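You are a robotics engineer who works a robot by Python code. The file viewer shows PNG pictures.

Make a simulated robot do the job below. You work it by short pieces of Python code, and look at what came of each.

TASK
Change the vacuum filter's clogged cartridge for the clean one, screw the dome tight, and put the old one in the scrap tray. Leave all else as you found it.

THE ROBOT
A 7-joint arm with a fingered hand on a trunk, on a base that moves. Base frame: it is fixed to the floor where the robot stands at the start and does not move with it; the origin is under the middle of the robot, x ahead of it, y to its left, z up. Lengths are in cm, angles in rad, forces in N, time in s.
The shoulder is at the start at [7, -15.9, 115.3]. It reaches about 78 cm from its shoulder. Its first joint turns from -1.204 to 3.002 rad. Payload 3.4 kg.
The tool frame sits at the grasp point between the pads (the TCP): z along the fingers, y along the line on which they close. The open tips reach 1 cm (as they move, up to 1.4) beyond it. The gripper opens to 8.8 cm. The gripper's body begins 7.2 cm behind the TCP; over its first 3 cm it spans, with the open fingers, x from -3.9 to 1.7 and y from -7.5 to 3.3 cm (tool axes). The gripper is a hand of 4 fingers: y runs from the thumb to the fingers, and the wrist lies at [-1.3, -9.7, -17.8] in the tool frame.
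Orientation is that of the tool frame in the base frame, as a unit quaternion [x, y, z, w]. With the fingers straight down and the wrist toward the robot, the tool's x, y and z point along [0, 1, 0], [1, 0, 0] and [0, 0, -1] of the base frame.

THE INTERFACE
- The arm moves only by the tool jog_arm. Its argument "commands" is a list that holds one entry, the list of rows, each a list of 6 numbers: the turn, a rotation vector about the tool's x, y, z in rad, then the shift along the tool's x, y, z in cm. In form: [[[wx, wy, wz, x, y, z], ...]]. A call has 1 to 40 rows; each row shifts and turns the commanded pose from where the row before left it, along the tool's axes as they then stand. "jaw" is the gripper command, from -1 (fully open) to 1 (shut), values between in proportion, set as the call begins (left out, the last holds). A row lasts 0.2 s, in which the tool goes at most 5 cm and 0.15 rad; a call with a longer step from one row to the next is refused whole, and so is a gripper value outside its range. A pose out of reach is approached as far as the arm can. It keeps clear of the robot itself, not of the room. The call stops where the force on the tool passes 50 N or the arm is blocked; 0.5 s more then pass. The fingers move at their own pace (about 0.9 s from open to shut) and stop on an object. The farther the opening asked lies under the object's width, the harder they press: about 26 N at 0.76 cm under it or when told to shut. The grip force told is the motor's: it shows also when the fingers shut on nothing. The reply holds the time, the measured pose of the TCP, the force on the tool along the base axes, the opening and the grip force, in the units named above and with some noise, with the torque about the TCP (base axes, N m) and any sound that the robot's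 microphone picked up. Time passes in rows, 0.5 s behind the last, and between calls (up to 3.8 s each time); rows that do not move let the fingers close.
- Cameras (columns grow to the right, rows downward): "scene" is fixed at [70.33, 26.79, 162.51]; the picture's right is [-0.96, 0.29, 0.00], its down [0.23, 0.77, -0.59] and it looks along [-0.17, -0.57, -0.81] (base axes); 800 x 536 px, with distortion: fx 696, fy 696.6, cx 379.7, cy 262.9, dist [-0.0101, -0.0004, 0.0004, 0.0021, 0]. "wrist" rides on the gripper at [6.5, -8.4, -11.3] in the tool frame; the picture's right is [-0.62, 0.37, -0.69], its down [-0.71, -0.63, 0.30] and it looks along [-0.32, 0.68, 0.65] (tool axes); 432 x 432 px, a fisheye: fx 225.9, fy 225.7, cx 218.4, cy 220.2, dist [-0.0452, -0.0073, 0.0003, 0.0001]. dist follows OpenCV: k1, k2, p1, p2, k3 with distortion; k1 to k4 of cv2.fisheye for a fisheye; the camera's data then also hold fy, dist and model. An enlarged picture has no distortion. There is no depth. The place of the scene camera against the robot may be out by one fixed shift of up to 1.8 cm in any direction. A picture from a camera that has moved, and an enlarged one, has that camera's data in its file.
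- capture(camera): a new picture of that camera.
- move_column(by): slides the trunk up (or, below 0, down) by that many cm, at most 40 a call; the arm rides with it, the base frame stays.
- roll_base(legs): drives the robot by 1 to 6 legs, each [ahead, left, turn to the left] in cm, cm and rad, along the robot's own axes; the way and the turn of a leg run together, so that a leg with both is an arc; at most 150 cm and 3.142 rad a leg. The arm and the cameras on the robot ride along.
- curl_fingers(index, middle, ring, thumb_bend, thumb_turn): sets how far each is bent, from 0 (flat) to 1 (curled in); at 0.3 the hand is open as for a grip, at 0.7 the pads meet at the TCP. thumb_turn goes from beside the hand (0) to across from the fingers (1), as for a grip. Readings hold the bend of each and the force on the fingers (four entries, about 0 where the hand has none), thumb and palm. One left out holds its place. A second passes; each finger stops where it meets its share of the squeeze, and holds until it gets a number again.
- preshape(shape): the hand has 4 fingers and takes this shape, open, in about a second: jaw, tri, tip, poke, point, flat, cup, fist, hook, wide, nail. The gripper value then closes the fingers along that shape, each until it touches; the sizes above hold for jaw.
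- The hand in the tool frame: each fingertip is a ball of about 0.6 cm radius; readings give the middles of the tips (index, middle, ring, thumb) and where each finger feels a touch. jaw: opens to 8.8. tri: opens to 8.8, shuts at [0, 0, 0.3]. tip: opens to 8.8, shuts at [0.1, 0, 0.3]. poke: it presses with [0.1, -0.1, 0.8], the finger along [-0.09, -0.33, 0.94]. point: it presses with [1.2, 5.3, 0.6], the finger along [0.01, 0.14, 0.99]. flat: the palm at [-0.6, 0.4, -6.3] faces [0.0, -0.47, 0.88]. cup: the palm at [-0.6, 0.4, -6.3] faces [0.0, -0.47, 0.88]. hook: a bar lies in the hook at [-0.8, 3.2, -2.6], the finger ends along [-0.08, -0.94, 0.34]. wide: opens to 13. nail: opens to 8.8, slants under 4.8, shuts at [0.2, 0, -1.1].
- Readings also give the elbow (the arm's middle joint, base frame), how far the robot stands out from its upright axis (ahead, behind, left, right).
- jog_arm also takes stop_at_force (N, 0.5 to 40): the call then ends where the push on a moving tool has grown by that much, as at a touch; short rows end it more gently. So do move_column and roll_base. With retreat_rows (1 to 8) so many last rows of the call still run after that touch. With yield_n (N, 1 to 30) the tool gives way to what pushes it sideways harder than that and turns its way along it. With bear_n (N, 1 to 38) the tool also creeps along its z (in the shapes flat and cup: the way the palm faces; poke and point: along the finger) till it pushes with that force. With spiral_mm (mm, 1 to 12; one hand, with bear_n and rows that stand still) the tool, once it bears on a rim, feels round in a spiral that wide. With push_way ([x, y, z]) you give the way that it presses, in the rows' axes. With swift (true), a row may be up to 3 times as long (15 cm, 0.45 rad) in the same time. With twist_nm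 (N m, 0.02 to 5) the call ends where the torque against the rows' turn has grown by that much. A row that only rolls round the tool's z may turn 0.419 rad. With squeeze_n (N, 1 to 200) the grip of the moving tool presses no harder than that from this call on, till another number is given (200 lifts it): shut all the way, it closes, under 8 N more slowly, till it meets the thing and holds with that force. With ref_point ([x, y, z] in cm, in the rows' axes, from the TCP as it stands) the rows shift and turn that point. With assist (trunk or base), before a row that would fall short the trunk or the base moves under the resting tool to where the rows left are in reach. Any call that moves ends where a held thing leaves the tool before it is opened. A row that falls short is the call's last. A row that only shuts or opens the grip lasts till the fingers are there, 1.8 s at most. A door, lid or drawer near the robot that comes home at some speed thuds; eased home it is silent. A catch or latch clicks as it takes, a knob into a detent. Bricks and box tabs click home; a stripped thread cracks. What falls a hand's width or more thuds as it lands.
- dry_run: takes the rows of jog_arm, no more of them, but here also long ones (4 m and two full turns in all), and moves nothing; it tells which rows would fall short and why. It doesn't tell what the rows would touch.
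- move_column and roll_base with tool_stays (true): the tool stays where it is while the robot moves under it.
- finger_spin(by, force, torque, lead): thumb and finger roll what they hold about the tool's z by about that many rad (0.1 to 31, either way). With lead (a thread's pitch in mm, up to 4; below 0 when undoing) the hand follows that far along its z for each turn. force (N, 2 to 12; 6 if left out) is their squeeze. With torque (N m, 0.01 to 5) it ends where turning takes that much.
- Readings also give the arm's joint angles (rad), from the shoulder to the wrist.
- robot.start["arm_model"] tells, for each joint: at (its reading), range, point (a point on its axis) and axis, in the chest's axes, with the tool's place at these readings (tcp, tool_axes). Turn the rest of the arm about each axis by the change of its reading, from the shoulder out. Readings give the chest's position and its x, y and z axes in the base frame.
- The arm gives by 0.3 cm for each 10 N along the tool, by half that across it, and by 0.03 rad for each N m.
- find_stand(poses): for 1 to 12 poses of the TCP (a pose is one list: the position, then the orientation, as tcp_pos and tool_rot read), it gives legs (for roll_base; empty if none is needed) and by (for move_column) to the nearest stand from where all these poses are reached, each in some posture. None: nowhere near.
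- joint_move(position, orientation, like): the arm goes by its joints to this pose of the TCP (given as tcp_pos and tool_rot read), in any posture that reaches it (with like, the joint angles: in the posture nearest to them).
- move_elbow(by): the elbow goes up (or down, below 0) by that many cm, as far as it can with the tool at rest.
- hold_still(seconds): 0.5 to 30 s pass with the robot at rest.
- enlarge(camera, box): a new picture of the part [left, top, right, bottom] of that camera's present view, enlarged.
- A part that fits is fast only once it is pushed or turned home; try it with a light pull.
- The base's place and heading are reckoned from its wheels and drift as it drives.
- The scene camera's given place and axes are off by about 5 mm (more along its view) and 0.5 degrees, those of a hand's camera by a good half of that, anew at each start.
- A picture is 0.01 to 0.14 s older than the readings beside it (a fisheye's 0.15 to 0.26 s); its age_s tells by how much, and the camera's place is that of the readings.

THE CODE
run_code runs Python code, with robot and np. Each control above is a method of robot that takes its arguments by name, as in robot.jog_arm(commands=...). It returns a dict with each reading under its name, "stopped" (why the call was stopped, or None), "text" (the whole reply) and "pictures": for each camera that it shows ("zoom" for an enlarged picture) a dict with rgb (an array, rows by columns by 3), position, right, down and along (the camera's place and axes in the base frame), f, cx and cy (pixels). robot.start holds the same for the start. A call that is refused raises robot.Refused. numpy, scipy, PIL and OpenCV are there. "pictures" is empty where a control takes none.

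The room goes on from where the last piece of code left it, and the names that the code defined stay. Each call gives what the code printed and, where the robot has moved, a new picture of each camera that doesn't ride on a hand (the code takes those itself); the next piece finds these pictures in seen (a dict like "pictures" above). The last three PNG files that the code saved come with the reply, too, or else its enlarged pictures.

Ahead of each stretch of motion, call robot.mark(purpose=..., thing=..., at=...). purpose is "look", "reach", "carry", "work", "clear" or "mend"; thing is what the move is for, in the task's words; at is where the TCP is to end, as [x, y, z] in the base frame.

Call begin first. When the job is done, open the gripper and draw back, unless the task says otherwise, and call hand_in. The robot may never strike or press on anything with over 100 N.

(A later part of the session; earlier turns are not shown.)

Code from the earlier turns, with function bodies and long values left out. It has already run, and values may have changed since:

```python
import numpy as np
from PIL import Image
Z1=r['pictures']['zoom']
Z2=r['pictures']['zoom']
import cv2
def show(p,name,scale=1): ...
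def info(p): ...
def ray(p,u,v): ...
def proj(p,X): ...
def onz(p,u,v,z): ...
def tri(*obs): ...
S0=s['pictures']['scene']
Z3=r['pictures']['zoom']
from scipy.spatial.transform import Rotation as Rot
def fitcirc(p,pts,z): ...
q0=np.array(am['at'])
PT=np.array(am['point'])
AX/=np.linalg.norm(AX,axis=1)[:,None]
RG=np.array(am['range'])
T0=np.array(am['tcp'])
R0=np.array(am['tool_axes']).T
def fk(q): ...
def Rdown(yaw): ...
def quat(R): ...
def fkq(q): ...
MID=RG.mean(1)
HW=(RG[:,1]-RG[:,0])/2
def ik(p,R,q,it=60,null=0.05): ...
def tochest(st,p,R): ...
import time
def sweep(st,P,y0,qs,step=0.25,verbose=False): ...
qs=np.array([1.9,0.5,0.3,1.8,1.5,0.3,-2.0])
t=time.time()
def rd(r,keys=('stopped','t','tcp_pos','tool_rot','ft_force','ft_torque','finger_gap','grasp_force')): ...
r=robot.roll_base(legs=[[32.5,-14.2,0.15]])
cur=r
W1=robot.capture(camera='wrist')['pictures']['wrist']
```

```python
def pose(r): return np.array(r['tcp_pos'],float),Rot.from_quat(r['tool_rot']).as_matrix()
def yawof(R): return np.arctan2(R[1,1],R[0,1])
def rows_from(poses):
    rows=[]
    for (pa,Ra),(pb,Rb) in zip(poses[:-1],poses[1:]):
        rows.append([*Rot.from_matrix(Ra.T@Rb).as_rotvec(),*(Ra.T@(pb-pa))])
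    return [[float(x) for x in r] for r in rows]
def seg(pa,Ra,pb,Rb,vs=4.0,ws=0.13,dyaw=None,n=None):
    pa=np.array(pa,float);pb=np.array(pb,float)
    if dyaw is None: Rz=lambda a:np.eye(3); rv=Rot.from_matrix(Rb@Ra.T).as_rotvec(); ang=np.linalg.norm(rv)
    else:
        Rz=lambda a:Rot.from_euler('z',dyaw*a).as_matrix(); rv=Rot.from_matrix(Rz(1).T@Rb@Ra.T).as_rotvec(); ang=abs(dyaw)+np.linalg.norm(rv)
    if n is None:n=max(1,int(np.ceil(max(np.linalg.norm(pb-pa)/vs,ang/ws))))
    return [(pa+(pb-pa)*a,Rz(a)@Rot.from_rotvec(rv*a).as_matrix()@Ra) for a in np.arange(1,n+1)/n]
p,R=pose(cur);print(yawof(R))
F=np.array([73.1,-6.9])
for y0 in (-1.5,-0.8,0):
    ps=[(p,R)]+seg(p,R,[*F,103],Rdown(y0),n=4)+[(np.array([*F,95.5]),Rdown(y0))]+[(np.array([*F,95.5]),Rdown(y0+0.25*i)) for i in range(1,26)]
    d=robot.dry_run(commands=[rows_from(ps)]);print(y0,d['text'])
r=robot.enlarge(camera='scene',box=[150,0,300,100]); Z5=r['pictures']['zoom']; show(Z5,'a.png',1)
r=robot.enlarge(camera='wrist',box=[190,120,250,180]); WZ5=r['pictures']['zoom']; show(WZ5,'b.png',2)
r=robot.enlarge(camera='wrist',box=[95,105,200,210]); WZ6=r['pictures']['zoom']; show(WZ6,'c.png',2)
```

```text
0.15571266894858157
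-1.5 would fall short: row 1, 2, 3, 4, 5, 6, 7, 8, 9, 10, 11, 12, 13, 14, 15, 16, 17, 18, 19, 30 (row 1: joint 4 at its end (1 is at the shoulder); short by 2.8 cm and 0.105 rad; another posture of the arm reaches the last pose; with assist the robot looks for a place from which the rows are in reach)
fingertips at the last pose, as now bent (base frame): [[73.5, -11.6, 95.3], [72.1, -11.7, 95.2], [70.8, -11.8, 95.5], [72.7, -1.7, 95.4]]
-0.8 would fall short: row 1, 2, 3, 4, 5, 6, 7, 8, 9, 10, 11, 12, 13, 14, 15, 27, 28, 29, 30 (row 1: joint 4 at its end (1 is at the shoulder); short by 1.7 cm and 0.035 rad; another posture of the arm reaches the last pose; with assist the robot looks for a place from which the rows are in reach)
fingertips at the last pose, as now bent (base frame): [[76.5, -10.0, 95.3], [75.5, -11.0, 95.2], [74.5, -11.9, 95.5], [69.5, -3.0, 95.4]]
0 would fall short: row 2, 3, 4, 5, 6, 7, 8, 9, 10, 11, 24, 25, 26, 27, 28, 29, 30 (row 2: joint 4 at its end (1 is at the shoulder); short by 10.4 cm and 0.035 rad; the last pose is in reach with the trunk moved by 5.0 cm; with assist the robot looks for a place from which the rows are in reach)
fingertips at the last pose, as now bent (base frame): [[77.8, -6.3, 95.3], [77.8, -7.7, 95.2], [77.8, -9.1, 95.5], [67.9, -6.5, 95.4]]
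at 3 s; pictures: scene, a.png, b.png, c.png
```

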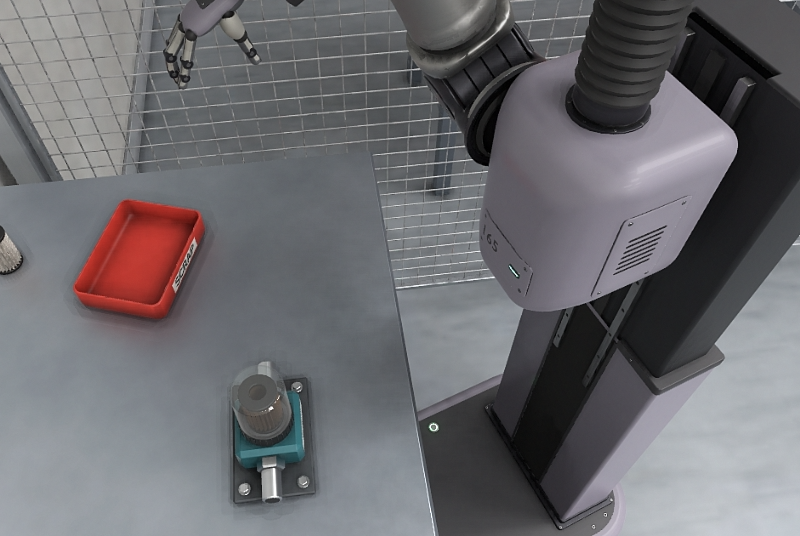

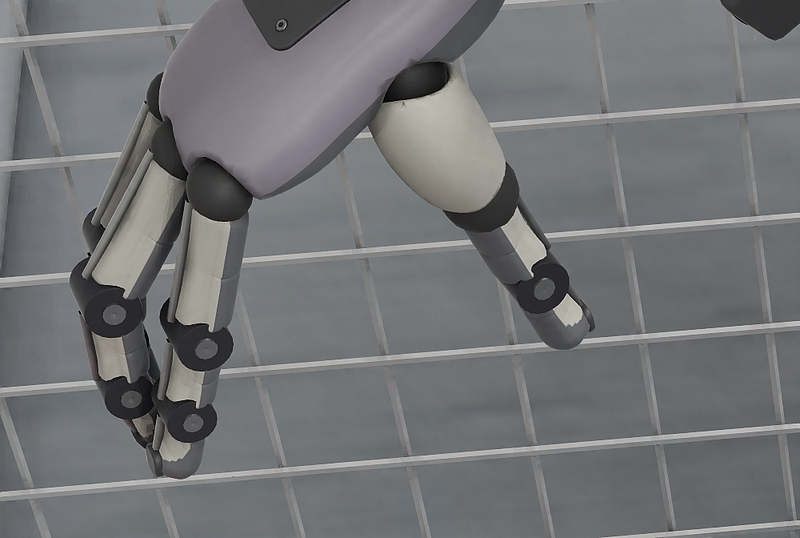

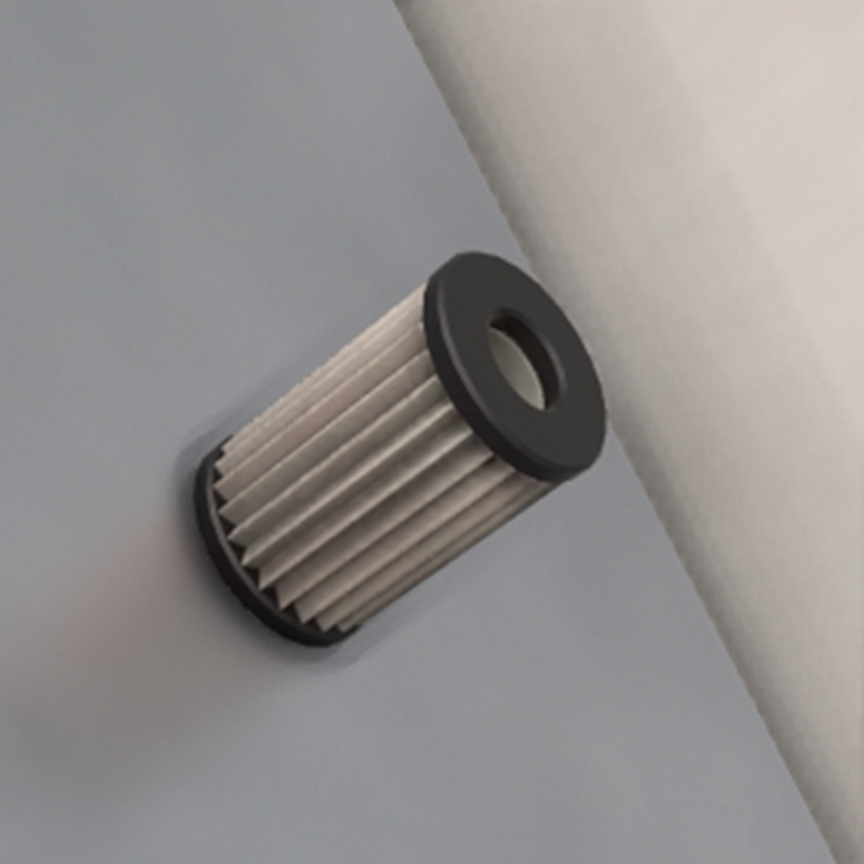

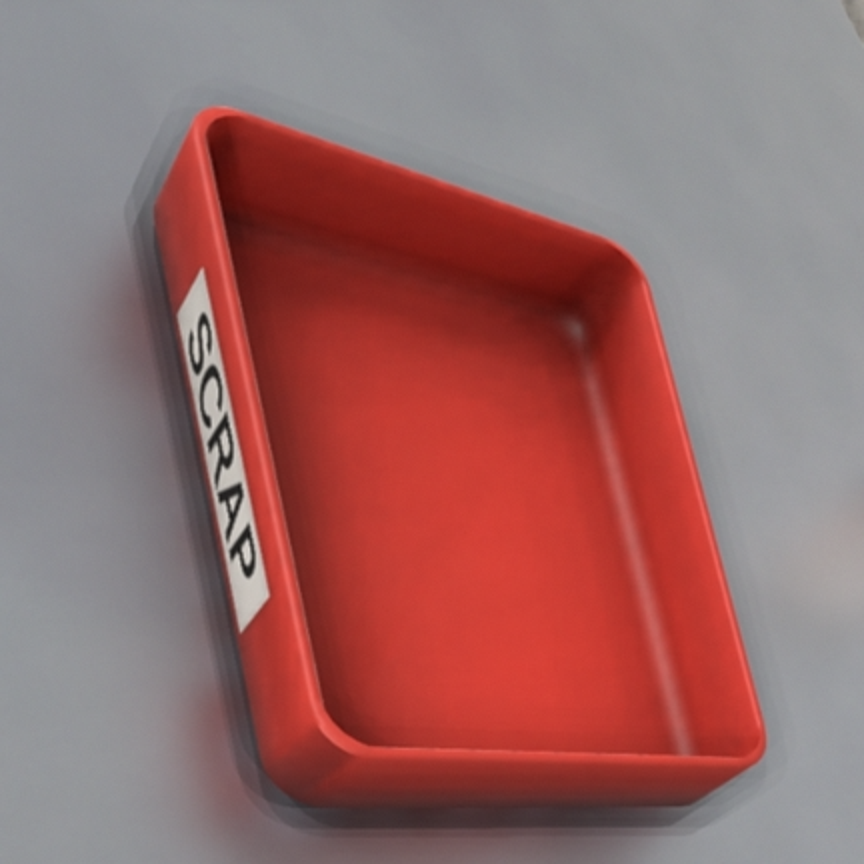

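```python
def bez(P,n):
    P=[np.array(x,float) for x in P];out=[]
    for a in np.arange(1,n+1)/n:
        Q=P
        while len(Q)>1:Q=[(1-a)*x+a*y for x,y in zip(Q[:-1],Q[1:])]
        out.append(Q[0])
    return out
def path(p,R,ctrl,y1,n,y0=None):
    if y0 is None:y0=yawof(R)
    pts=bez([p]+list(ctrl),n)
    return [(x,Rdown(y0+(y1-y0)*a)) for x,a in zip(pts,np.arange(1,n+1)/n)]
for y0 in (-2.0,-1.2,-0.5,0.5,1.7):
    ps=[(p,R)]+path(p,R,[[95,-30,103],[*F,103]],y0,12)+[(np.array([*F,95.5]),Rdown(y0))]
    d=robot.dry_run(commands=[rows_from(ps)]);print(y0,d['text'].split('\n')[0])
    ps+=[(np.array([*F,95.5]),Rdown(y0+0.25*i)) for i in range(1,26)]
    d=robot.dry_run(commands=[rows_from(ps)]);print('   ',d['text'].split('\n')[0])
print(d.keys())
```

```text
-2.0 would fall short: row 4, 6 (row 4: the arm would meet the robot's body; short by 2.8 cm and 0.122 rad; another posture of the arm reaches the last pose; with assist the robot looks for a place from which the rows are in reach)
    would fall short: row 4, 6, 35, 36, 37, 38 (row 4: the arm would meet the robot's body; short by 2.8 cm and 0.122 rad; another posture of the arm reaches the last pose; with assist the robot looks for a place from which the rows are in reach)
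-1.2 would fall short: row 5, 7 (row 5: the arm would meet the robot's body; short by 2.4 cm and 0.07 rad; another posture of the arm reaches the last pose; with assist the robot looks for a place from which the rows are in reach)
    would fall short: row 5, 7, 32, 33, 34, 35, 36, 37, 38 (row 5: the arm would meet the robot's body; short by 2.4 cm and 0.07 rad; another posture of the arm reaches the last pose; with assist the robot looks for a place from which the rows are in reach)
-0.5 would fall short: row 7, 9 (row 7: the arm would meet the robot's body; short by 3.7 cm and 0.052 rad; the last pose is in reach with the trunk moved by -5.0 cm; with assist the robot looks for a place from which the rows are in reach)
    would fall short: row 7, 9, 34, 35, 36, 37, 38 (row 7: the arm would meet the robot's body; short by 3.7 cm and 0.052 rad; another posture of the arm reaches the last pose; with assist the robot looks for a place from which the rows are in reach)
0.5 every row is in reach
    would fall short: row 30, 31, 32, 33, 34, 35, 36, 37, 38 (row 30: joint 6, 7 at its end (1 is at the shoulder); short by 0.1 cm and 0.122 rad; another posture of the arm reaches the last pose; with assist the robot looks for a place from which the rows are in reach)
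1.7 every row is in reach
    would fall short: row 25, 26, 27, 28, 29, 30, 31, 32, 33, 34, 35, 36, 37, 38 (row 25: joint 6, 7 at its end (1 is at the shoulder); short by 0.1 cm and 0.07 rad; another posture of the arm reaches the last pose; with assist the robot looks for a place from which the rows are in reach)
dict_keys(['stopped', 'text', 'would fall short', 'fingertips at the last pose, as now bent (base frame)', 'pictures'])
at 3 s; pictures: scene
```

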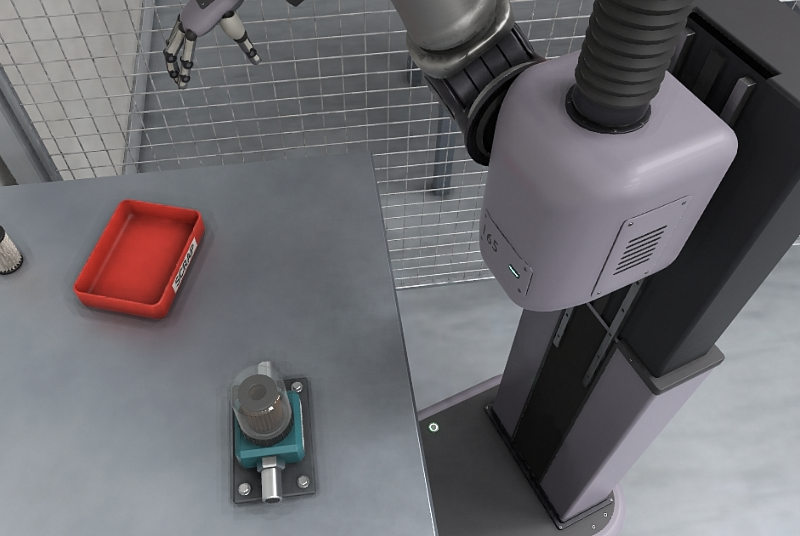

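```python
def path2(p,R,ctrl,yctrl,n):
    pts=bez([p]+list(ctrl),n);ys=bez([[yawof(R)]]+[[y] for y in yctrl],n)
    return [(x,Rdown(y[0])) for x,y in zip(pts,ys)]
def dry(ps):
    d=robot.dry_run(commands=[rows_from(ps)]);return d['text'].split('\n')[0][:150]
for y0 in (-2.0,-1.5,-1.0,-0.5):
  for c,ym in (([95,-30,103],0.6),([103,-30,103],0.2),([95,-35,99],0.4)):
    ps=[(p,R)]+path2(p,R,[c,[*F,103]],[ym,y0],20)+[(np.array([*F,95.5]),Rdown(y0))]
    ys=np.arange(y0+0.4,4.6,0.4)
    ps+=[(np.array([*F,95.5]),Rdown(y)) for y in ys]
    print(y0,c,len(ps)-1,round(ys[-1],1),dry(ps))
```

```text
-2.0 [95, -30, 103] 37 4.4 would fall short: row 10, 13, 35, 36, 37 (row 10: the arm would meet the robot's body; short by 1.1 cm and 0.052 rad; another posture of the arm reach
-2.0 [103, -30, 103] 37 4.4 would fall short: row 9, 13, 35, 36, 37 (row 9: the arm would meet the robot's body; short by 1.9 cm and 0.087 rad; another posture of the arm reaches
-2.0 [95, -35, 99] 37 4.4 would fall short: row 12, 13, 35, 36, 37 (row 12: the arm would meet the robot's body; short by 2.1 cm and 0.122 rad; another posture of the arm reach
-1.5 [95, -30, 103] 36 4.5 would fall short: row 10, 14, 34, 35, 36 (row 10: the arm would meet the robot's body; short by 0.8 cm and 0.035 rad; another posture of the arm reach
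-1.5 [103, -30, 103] 36 4.5 would fall short: row 10, 14, 34, 35, 36 (row 10: the arm would meet the robot's body; short by 1.9 cm and 0.07 rad; another posture of the arm reache
-1.5 [95, -35, 99] 36 4.5 every row is in reach
-1.0 [95, -30, 103] 34 4.2 would fall short: row 12, 15, 32, 33, 34 (row 12: the arm would meet the robot's body; short by 2.2 cm and 0.07 rad; another posture of the arm reache
-1.0 [103, -30, 103] 34 4.2 would fall short: row 11, 15, 32, 33, 34 (row 11: the arm would meet the robot's body; short by 2.0 cm and 0.052 rad; another posture of the arm reach
-1.0 [95, -35, 99] 34 4.2 every row is in reach
-0.5 [95, -30, 103] 33 4.3 would fall short: row 14, 16, 31, 32, 33 (row 14: the arm would meet the robot's body; short by 1.2 cm and 0.035 rad; another posture of the arm reach
-0.5 [103, -30, 103] 33 4.3 would fall short: row 12, 17 (row 12: the arm would meet the robot's body; short by 0.8 cm and 0.017 rad; another posture of the arm reaches the last 
-0.5 [95, -35, 99] 33 4.3 every row is in reach
at 3 s; pictures: scene
```

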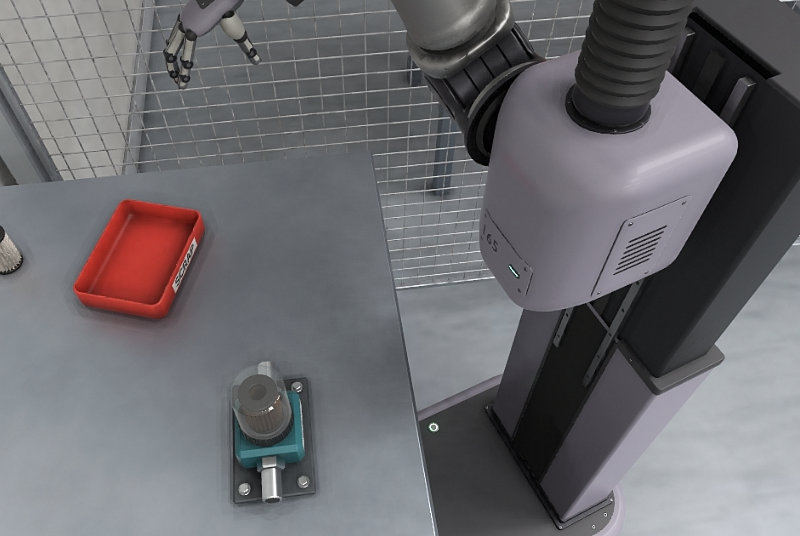

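```python
tips=np.array(cur['fingertips']);TW=p+tips@R.T
print(TW.round(2));print(proj(Z5,TW).round(1));print(proj(W1,TW).round(1)*2)
for X,uv in ((TW[0],(178,457)),(TW[3],(563,325))):
    o,d=ray(Z5,*uv);print((X-o)-d*((X-o)@d))
print('new top',tri((Z3,54,209),(WZ5,526/2,358/2)), onz(WZ5,526/2,358/2,90.9))
print('tray',tri((Z2,572,448),(WZ6,205/2,112/2)),tri((Z2,452,73),(WZ6,760/2,755/2)))
def overlay(pic,pts,name,scale=2,col=(0,255,0),extra=None):
    im=cv2.resize(pic['rgb'],None,fx=scale,fy=scale,interpolation=cv2.INTER_CUBIC).copy()
    for u,v in (proj(pic,pts)+0.5)*scale-0.5:
        if np.isfinite(u) and abs(u)<1e5 and abs(v)<1e5: cv2.circle(im,(int(round(u)),int(round(v))),1,col,-1)
    Image.fromarray(im).save(name)
def circ(c,r,z,n=48): return np.array([[c[0]+r*np.cos(a),c[1]+r*np.sin(a),z] for a in np.arange(n)*2*np.pi/n])
def ball(pic,X,r=0.6,n=24):
    d=X-pic['position'];d/=np.linalg.norm(d);a=np.cross(d,[0.3,0.2,1]);a/=np.linalg.norm(a);b=np.cross(d,a)
    return np.array([X+r*(a*np.cos(t)+b*np.sin(t)) for t in np.arange(n)*2*np.pi/n])
WZ7=robot.enlarge(camera='wrist',box=[150,190,290,350])['pictures']['zoom']
overlay(WZ7,np.vstack([ball(WZ7,X) for X in TW]),'a.png',2)
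overlay(Z5,np.vstack([ball(Z5,X) for X in TW]),'b.png',1.5)
```

```text
[[ 73.08 -48.21 103.41]
 [ 73.41 -49.62 103.33]
 [ 73.66 -50.95 103.65]
 [ 63.46 -50.19 103.56]]
[[217.8 487.2]
 [197.5 456. ]
 [177.2 413.7]
 [590.8 359. ]]
[[455.  427.8]
 [475.  451.8]
 [499.2 471.2]
 [350.4 644.4]]
[-0.73432856  0.50886559 -0.7018071 ]
[-0.48505153  0.57971072 -0.71899312]
new top (array([102.77, -42.05,  91.13]), [0.65, 0.65]) [102.04285096 -41.7245012   90.9       ]
tray (array([ 82.99, -26.85,  88.42]), [0.46, 0.46]) (array([ 85.53, -45.61,  88.61]), [0.59, 0.59])
at 3 s; pictures: a.png, b.png
```

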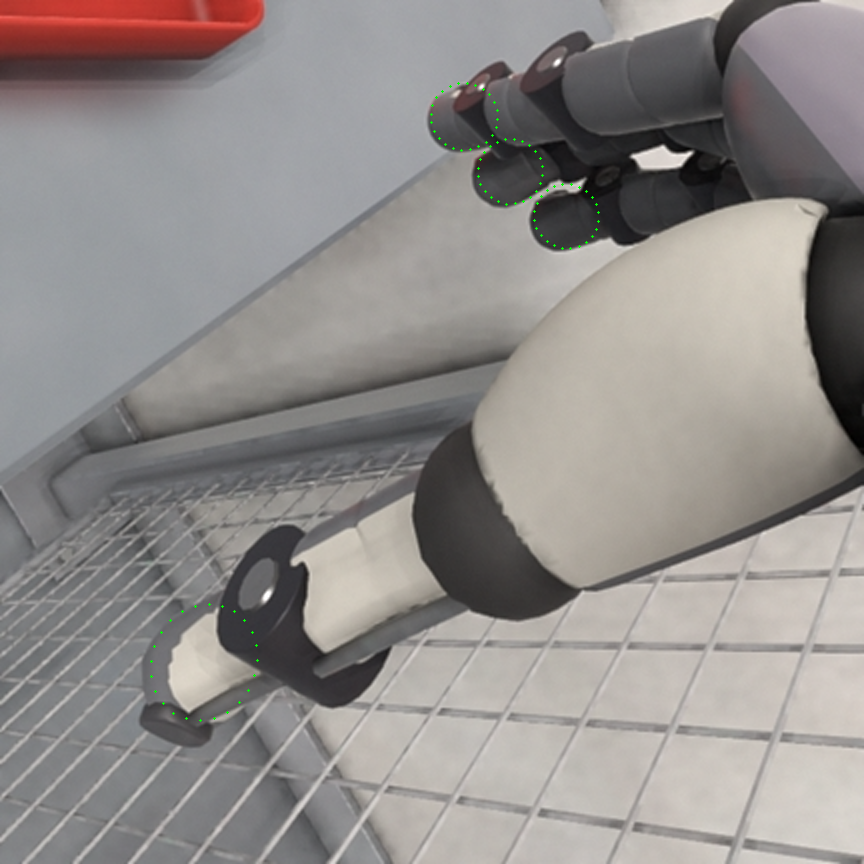

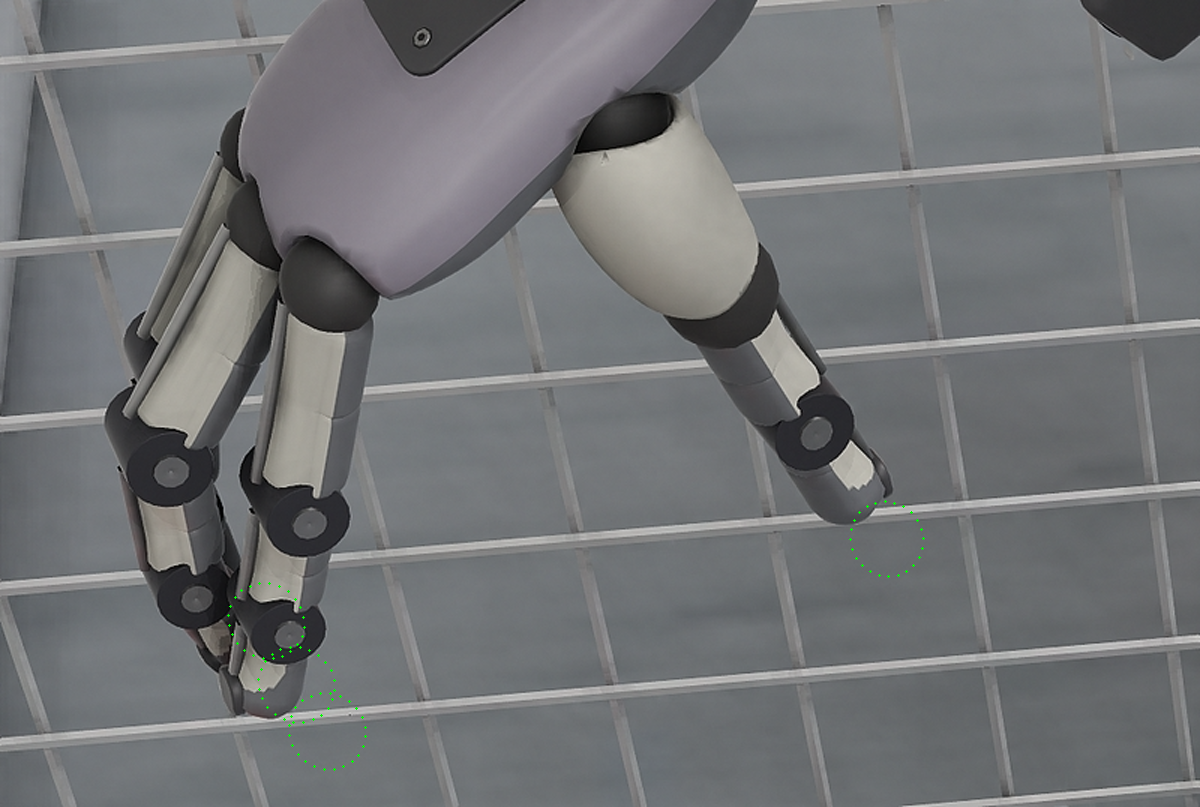

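```python
LOG=[]
def jog(ps,start=None,**kw):
    global cur
    st=start if start is not None else pose(cur)
    r=robot.jog_arm(commands=[rows_from([st]+list(ps))],**kw);cur=r;LOG.append(r);return r
def brief(r):
    p,R=pose(r)
    print('t',r['t'],'stop',r['stopped'],'p',p,'yaw %.3f'%yawof(R),'tilt',R[:2,2].round(3),'F',r['ft_force'],'T',r['ft_torque'],'gap',r['finger_gap'],'grip',r['grasp_force'],'q',r['joint angles'])
F=np.array([72.6,-6.3])
y0=-1.0
G=F+0.4*Rdown(y0)[:2,0]
ps=path2(p,R,[[95,-35,99],[*G,102.5]],[0.4,y0],16)
print(dry([(p,R)]+ps), max(np.linalg.norm(x[3:]) for x in rows_from([(p,R)]+ps)), max(np.linalg.norm(x[:3]) for x in rows_from([(p,R)]+ps)))
ps=path2(p,R,[[95,-35,99],[*G,102.5]],[0.4,y0],20)
print(dry([(p,R)]+ps), max(np.linalg.norm(x[3:]) for x in rows_from([(p,R)]+ps)), max(np.linalg.norm(x[:3]) for x in rows_from([(p,R)]+ps)))
robot.mark(purpose='reach',thing='dome',at=[*G,95.8])
r=jog(ps[:17]);print(r['text'])
print(ps[16][0],yawof(ps[16][1]))
W2=robot.capture(camera='wrist')['pictures']['wrist'];show(W2,'a.png',2)
def zoomat(cam,X,half,pic=None):
    base=pic if pic is not None else (S0 if cam=='scene' else robot.capture(camera='wrist')['pictures']['wrist'])
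    u,v=proj(base,X)[0];H,Wd=base['rgb'].shape[:2]
    b=[max(0,u-half),max(0,v-half),min(Wd,u+half),min(H,v+half)]
    return robot.enlarge(camera=cam,box=[int(x) for x in b])['pictures']['zoom']
WZ8=zoomat('wrist',[*F,94],65,W2);show(WZ8,'b.png',2)
```

```text
every row is in reach 4.406414538232804 0.16857700261308045
every row is in reach 3.5507002957325597 0.1358892816723715
t: 6.6
tcp_pos: [78.01, -14.03, 101.76]
tool_rot: [0.887, 0.461, 0.001, 0.002]
ft_force: [0.3, -0.7, -0.8]
ft_torque: [0.03, 0.02, -0.05]
finger_gap: 8.74
grasp_force: 0.1
shape: jaw
bend: [0.3, 0.3, 0.3, 0.3, 0.97]
finger forces: [0.0, 0.1, 0.0, 0.1, 0.0, 0.1]
fingertips: [[0.5, 4.9, 0.22], [-0.95, 5.0, 0.3], [-2.3, 5.04, -0.03], [0.03, -4.91, 0.07]]
joint angles: [2.845, -0.127, 0.387, 2.171, 2.056, 0.684, -1.079]
elbow: [52.56, -20.16, 140.82]
joints allow a turn about the tool's z of: [5.061, -4.712]
trunk travel left (down, up): [-77.6, 6.4]
robot x, y, heading: [33.23, -11.81, 0.164]
stands out: [48.7, 24.4, 24.9, 23.0]
chest position: [33.33, -11.82, 115.42]
chest axes: [[0.9874, 0.158, -0.0003], [-0.158, 0.9874, 0.0005], [0.0004, -0.0004, 1.0]]
[ 78.45888511 -14.43345263 101.632925  ] -0.6169964649486568
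at 7 s; pictures: scene, a.png, b.png
```

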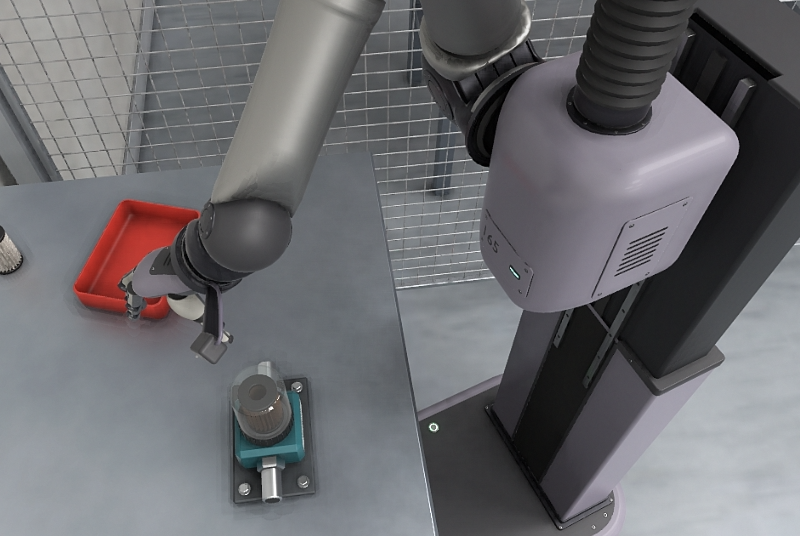

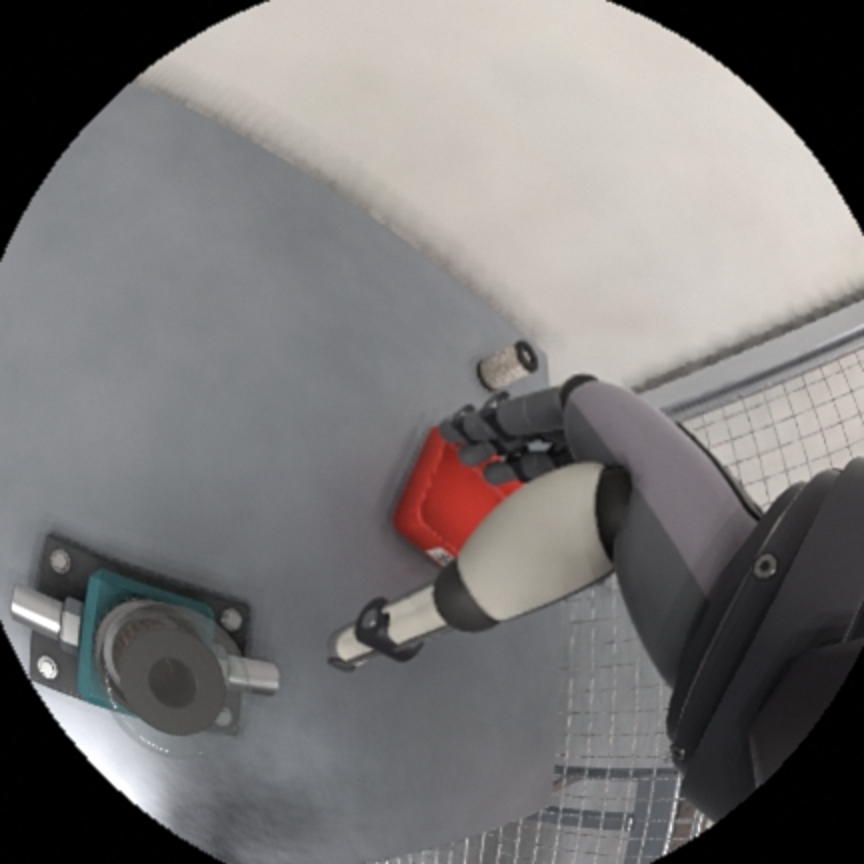

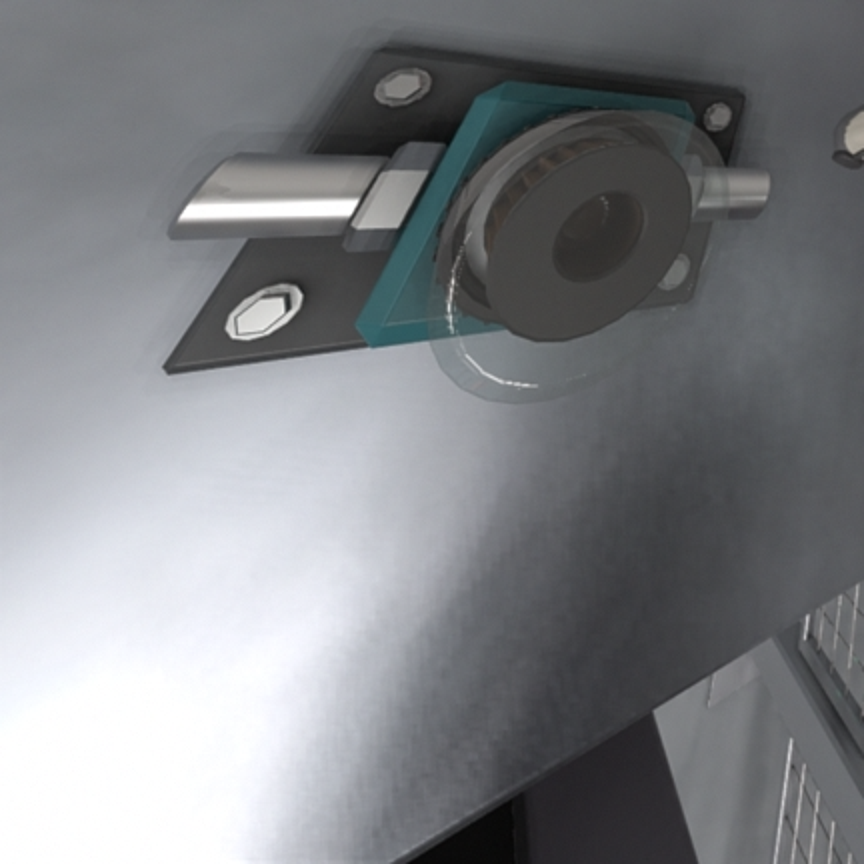

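```python
rows=rows_from([(p,R)]+ps[:17])
for mode in (0,0.5,1):
    x=p.copy();Q=R.copy()
    for w in rows:
        x=x+Q@Rot.from_rotvec(np.array(w[:3])*mode).as_matrix()@w[3:];Q=Q@Rot.from_rotvec(w[:3]).as_matrix()
    print(mode,x.round(2),yawof(Q))
r=robot.hold_still(seconds=0.5) if False else None
c=robot.capture(camera='wrist');print({k:v for k,v in c.items() if k!='pictures'});print(info(c['pictures']['wrist']));print(info(W2))
print(p,pose(cur)[0]+pose(cur)[1]@[6.5,-8.4,-11.3])
k=0.5
cartw=np.array([(632,146),(686,178),(690,225),(640,300),(550,341),(497,320),(486,280),(505,215),(570,163)])*k
for z in (96.5,97,97.5):print(z,fitcirc(WZ8,cartw,z))
for z in (85.3,85.7,86.1):
    B=np.array([onz(WZ8,u*k,v*k,z) for u,v in [(403,86),(718,116),(673,273),(263,313)]]);print(z,B[:,:2].round(2).tolist(),B.mean(0).round(2))
B=np.array([onz(Z1,u,v,85.7) for u,v in [(465,136),(484,419),(308,440)]]);print(B, np.linalg.norm(B[0]-B[1]),np.linalg.norm(B[2]-B[1]))
WZ9=zoomat('wrist',[102.5,-42,88],25,W2);show(WZ9,'a.png',2)
```

```text
0 [ 78.46 -14.43 101.63] -0.6169964649486566
0.5 [ 79.38 -14.27 101.63] -0.6169964649486566
1 [ 80.31 -14.15 101.63] -0.6169964649486566
{'stopped': None, 'text': 'taken', 'taken': ''}
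({'position': array([ 74.91,  -3.98, 112.9 ]), 'right': array([-0.0573, -0.7176,  0.694 ]), 'down': array([-0.9248, -0.2238, -0.3077]), 'along': array([ 0.3761, -0.6594, -0.6509]), 'f': 225.9, 'cx': 218.4, 'cy': 220.2, 'fy': 225.7, 'dist': array([-0.0452, -0.0073,  0.0003,  0.0001]), 'model': 'fisheye', 'age_s': 0.162}, (432, 432, 3))
({'position': array([ 74.91,  -3.98, 112.9 ]), 'right': array([-0.0573, -0.7176,  0.694 ]), 'down': array([-0.9248, -0.2238, -0.3077]), 'along': array([ 0.3761, -0.6594, -0.6509]), 'f': 225.9, 'cx': 218.4, 'cy': 220.2, 'fy': 225.7, 'dist': array([-0.0452, -0.0073,  0.0003,  0.0001]), 'model': 'fisheye', 'age_s': 0.162}, (432, 432, 3))
[ 68.32 -49.46 103.63] [ 74.82990213  -3.85367689 113.02185711]
96.5 (array([71.99, -6.91,  2.06]), np.float64(0.085))
97 (array([72.08, -6.82,  2.  ]), np.float64(0.082))
97.5 (array([72.17, -6.73,  1.94]), np.float64(0.08))
85.3 [[76.27, -1.61], [74.37, -13.09], [67.84, -12.0], [69.77, -0.52]] [72.06 -6.8  85.3 ]
85.7 [[76.25, -1.64], [74.38, -12.95], [67.94, -11.89], [69.85, -0.57]] [72.1  -6.76 85.7 ]
86.1 [[76.23, -1.68], [74.39, -12.82], [68.04, -11.77], [69.92, -0.62]] [72.15 -6.72 86.1 ]
[[ 68.93539197 -12.48867943  85.7       ]
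 [ 70.85159114  -0.91544129  85.7       ]
 [ 77.29169651  -2.05090778  85.7       ]] 11.730799648325926 6.539437381796819
at 7 s; pictures: a.png
```

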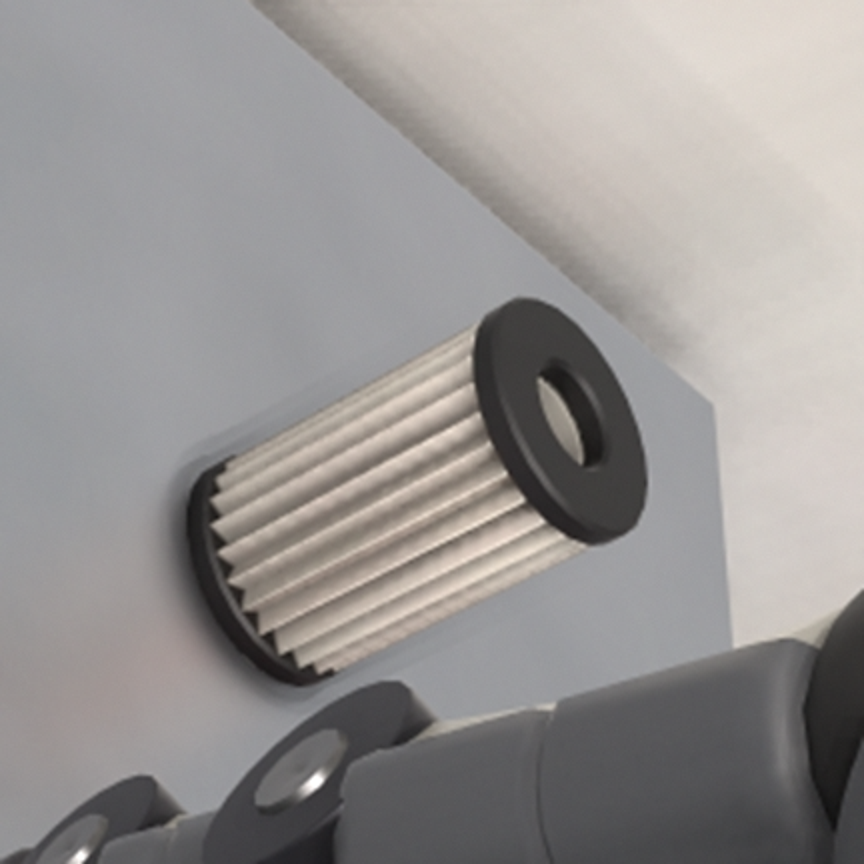

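```python
F=np.array([72.08,-6.79]);y0=-1.0
G=F+0.4*Rdown(y0)[:2,0]
p,R=pose(cur)
ps=path(p,R,[[*G,101.5]],y0,4)
ps=[(np.array([*(p[:2]+(G-p[:2])*a),z]),Rdown(yawof(R)+(y0-yawof(R))*b)) for a,b,z in [(0.25,0.25,101.7),(0.55,0.5,101.5),(0.8,0.75,101.2),(0.95,0.95,100.6),(1,1,99.5),(1,1,98),(1,1,96.7),(1,1,95.8)]]
print(dry([(p,R)]+ps))
robot.mark(purpose='reach',thing='dome',at=[*G,95.8])
r=jog(ps);brief(r);print(G)
W3=robot.capture(camera='wrist')['pictures']['wrist'];show(W3,'a.png',2)
WZ10=zoomat('wrist',[*F,95],75,W3)
overlay(WZ10,np.vstack([circ(F,2.85,97.8),circ(F,2.03,97),circ(F,3.03,90.1)]),'b.png')
```

```text
every row is in reach
t 9.0 stop None p [72.72 -6.65 95.6 ] yaw -0.999 tilt [ 0.001 -0.002] F [-0.1, -0.8, -0.7] T [0.01, -0.01, -0.01] gap 8.74 grip 0.0 q [2.515, -0.195, 0.698, 1.984, 2.114, 1.108, -0.525]
[72.41658839 -6.57387908]
at 9 s; pictures: scene, a.png, b.png
```

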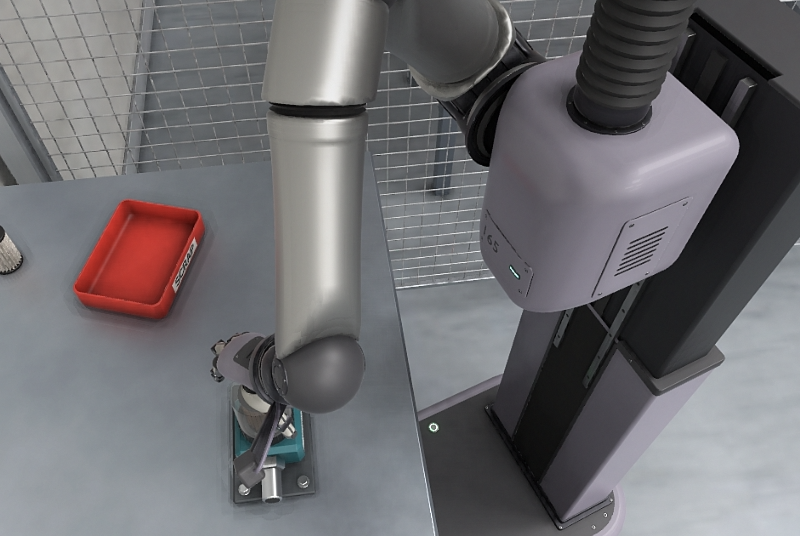

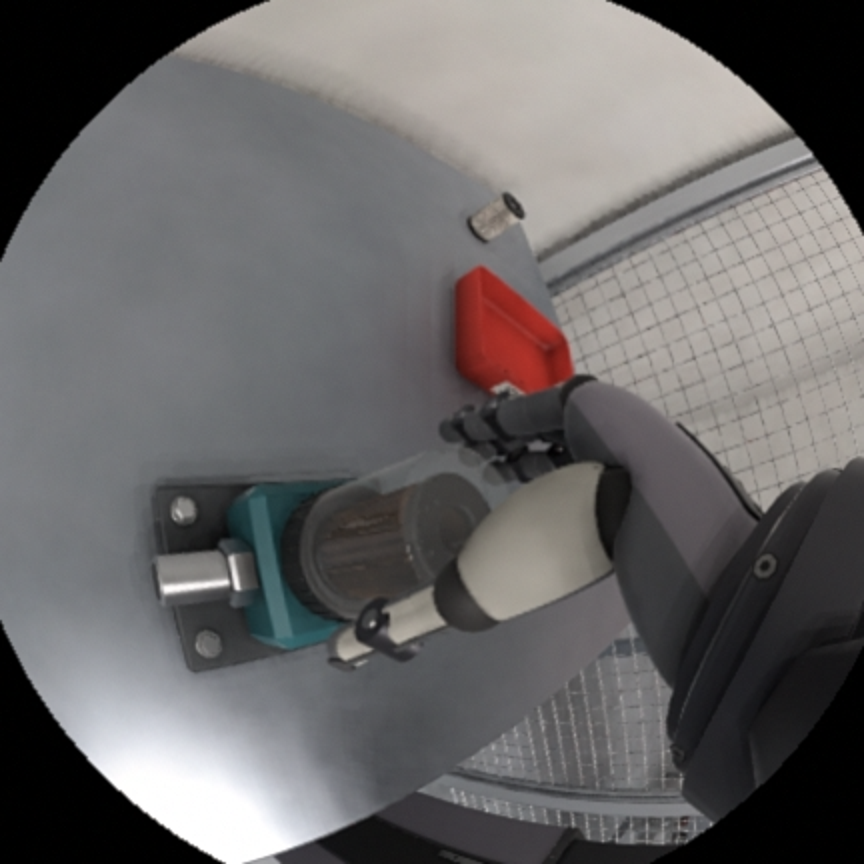

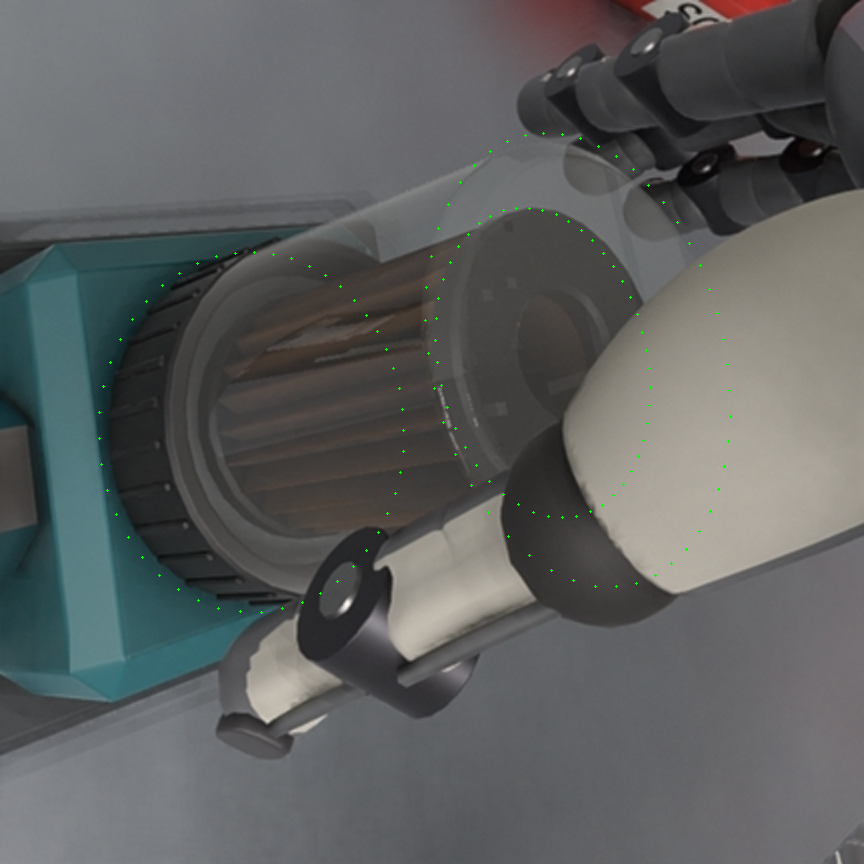

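```python
def raw(rows,**kw):
    global cur
    r=robot.jog_arm(commands=[[[float(x) for x in w] for w in rows]],**kw);cur=r;LOG.append(r);return r
Z6=[0]*6
r=raw([[0,0,0,-0.2,-0.2,0],Z6,Z6,Z6,Z6],jaw=1)
print(r['text'])
W4=robot.capture(camera='wrist')['pictures']['wrist']
WZ11=zoomat('wrist',[*F,95],75,W4)
overlay(WZ11,np.vstack([circ(F,2.78,97.7),circ(F,2.03,97),circ(F,2.95,90.1)]),'b.png')
```

```text
t: 10.6
tcp_pos: [72.44, -6.55, 95.61]
tool_rot: [0.959, 0.282, 0.0, 0.001]
ft_force: [-0.2, 0.6, 0.3]
mean force: [-0.02, -0.14, 0.1]
ft_torque: [-0.01, 0.02, 0.01]
finger_gap: 5.27
grasp_force: 26.5
shape: jaw
bend: [0.46, 0.46, 0.49, 0.46, 0.99]
finger forces: [2.2, 1.7, 0.0, 0.1, 4.4, 0.0]
fingertips: [[0.52, 3.34, 0.27], [-0.87, 3.25, 0.25], [-2.26, 2.87, -0.02], [0.04, -3.28, 0.17]]
touch: [[0.45, 2.89, 0.3], [-0.78, 2.8, 0.29], -, [-0.16, -2.9, 0.21]]
joint angles: [2.51, -0.182, 0.719, 1.993, 2.101, 1.127, -0.508]
elbow: [59.59, -16.88, 136.15]
joints allow a turn about the tool's z of: [4.363, -5.585]
trunk travel left (down, up): [-77.6, 6.4]
robot x, y, heading: [33.23, -11.82, 0.164]
stands out: [43.3, 24.4, 24.9, 23.0]
chest position: [33.36, -11.82, 115.43]
chest axes: [[0.9874, 0.158, -0.0005], [-0.158, 0.9874, 0.0004], [0.0006, -0.0003, 1.0]]
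at 11 s; pictures: scene, b.png
```

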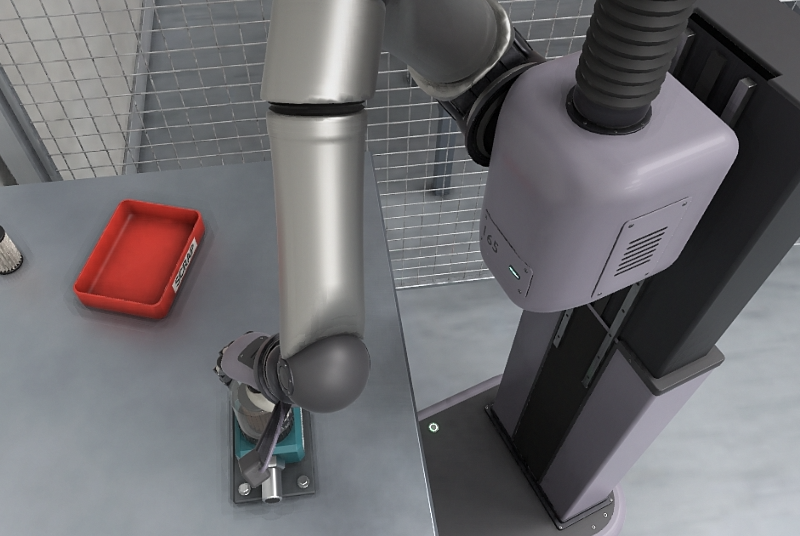

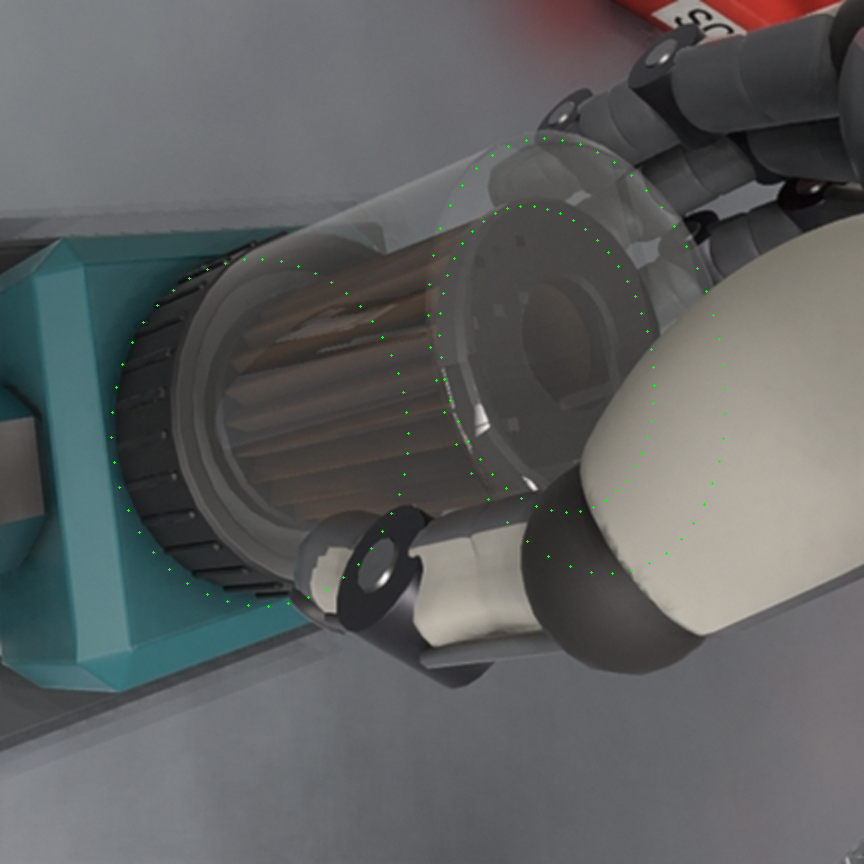

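```python
def b2(r):
    brief(r);print('   ff',r['finger forces'],'tips',r['fingertips'],'mean',r.get('mean force'),'sound',r.get('sound'))
REF=[-0.28,0.04,0]
robot.mark(purpose='work',thing='dome',at=[72.4,-6.6,95.7])
r=raw([[0,0,-0.04,0,0,0]]*3,ref_point=REF);print(r['text'])
W5=robot.capture(camera='wrist')['pictures']['wrist']
WZ12=zoomat('wrist',[*F,95],75,W5);show(WZ12,'a.png',2)
```

```text
t: 11.9
tcp_pos: [72.19, -6.59, 95.53]
tool_rot: [0.944, 0.331, -0.002, -0.001]
ft_force: [-2.1, 1.6, 1.5]
ft_torque: [0.01, 0.06, -0.33]
finger_gap: 4.38
grasp_force: 26.4
shape: jaw
bend: [0.47, 0.47, 0.53, 0.55, 0.97]
finger forces: [13.3, 9.1, 2.0, 0.0, 27.1, 0.1]
fingertips: [[0.41, 3.23, 0.32], [-1.03, 3.1, 0.28], [-2.31, 2.53, 0.02], [0.44, -3.09, 0.34]]
touch: [[0.33, 2.93, 0.26], [-0.91, 2.68, 0.32], [-1.99, 2.21, 0.02], [0.31, -2.81, 0.34]]
joint angles: [2.525, -0.166, 0.723, 2.039, 2.033, 1.084, -0.543]
elbow: [58.92, -17.11, 136.27]
joints allow a turn about the tool's z of: [4.538, -5.411]
trunk travel left (down, up): [-77.6, 6.4]
robot x, y, heading: [33.23, -11.82, 0.164]
stands out: [42.8, 24.4, 24.9, 23.0]
chest position: [33.21, -11.76, 115.36]
chest axes: [[0.9874, 0.158, 0.0003], [-0.158, 0.9874, 0.0], [-0.0003, 0.0, 1.0]]
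at 12 s; pictures: scene, a.png
```

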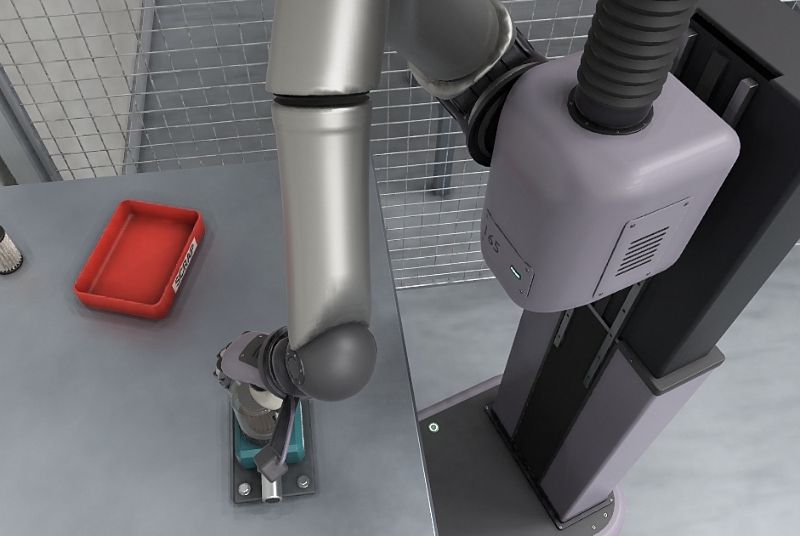

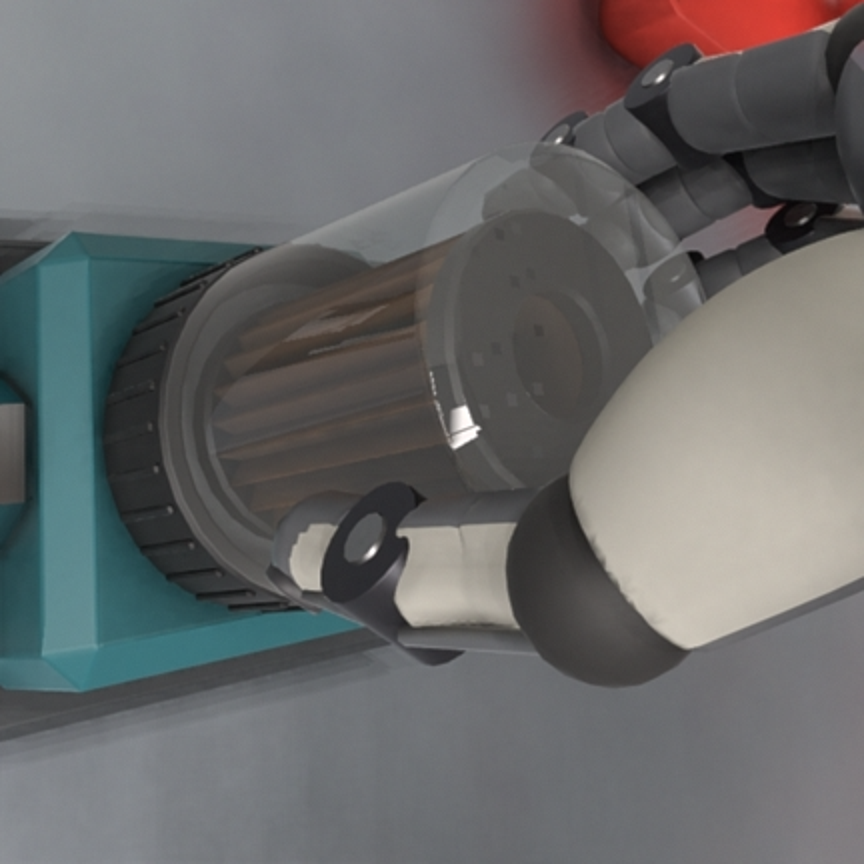

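```python
r=raw([[0,0,-0.06,0,0,0]]*4,ref_point=[-0.2,0.04,0]);b2(r)
W6=robot.capture(camera='wrist')['pictures']['wrist']
WZ13=zoomat('wrist',[*F,95],75,W6);show(WZ13,'a.png',2)
```

```text
t 13.2 stop None p [72.3  -6.46 95.6 ] yaw -0.646 tilt [-0.001 -0.003] F [3.3, 4.6, 0.6] T [0.0, -0.04, -0.16] gap 4.37 grip 25.6 q [2.566, -0.134, 0.724, 2.14, 1.859, 0.981, -0.611]
   ff [13.3, 9.9, 2.8, 0.0, 27.9, 0.0] tips [[0.48, 3.12, 0.29], [-0.85, 3.18, 0.26], [-2.17, 2.6, 0.02], [-0.18, -3.28, 0.2]] mean None sound None
at 13 s; pictures: scene, a.png
```

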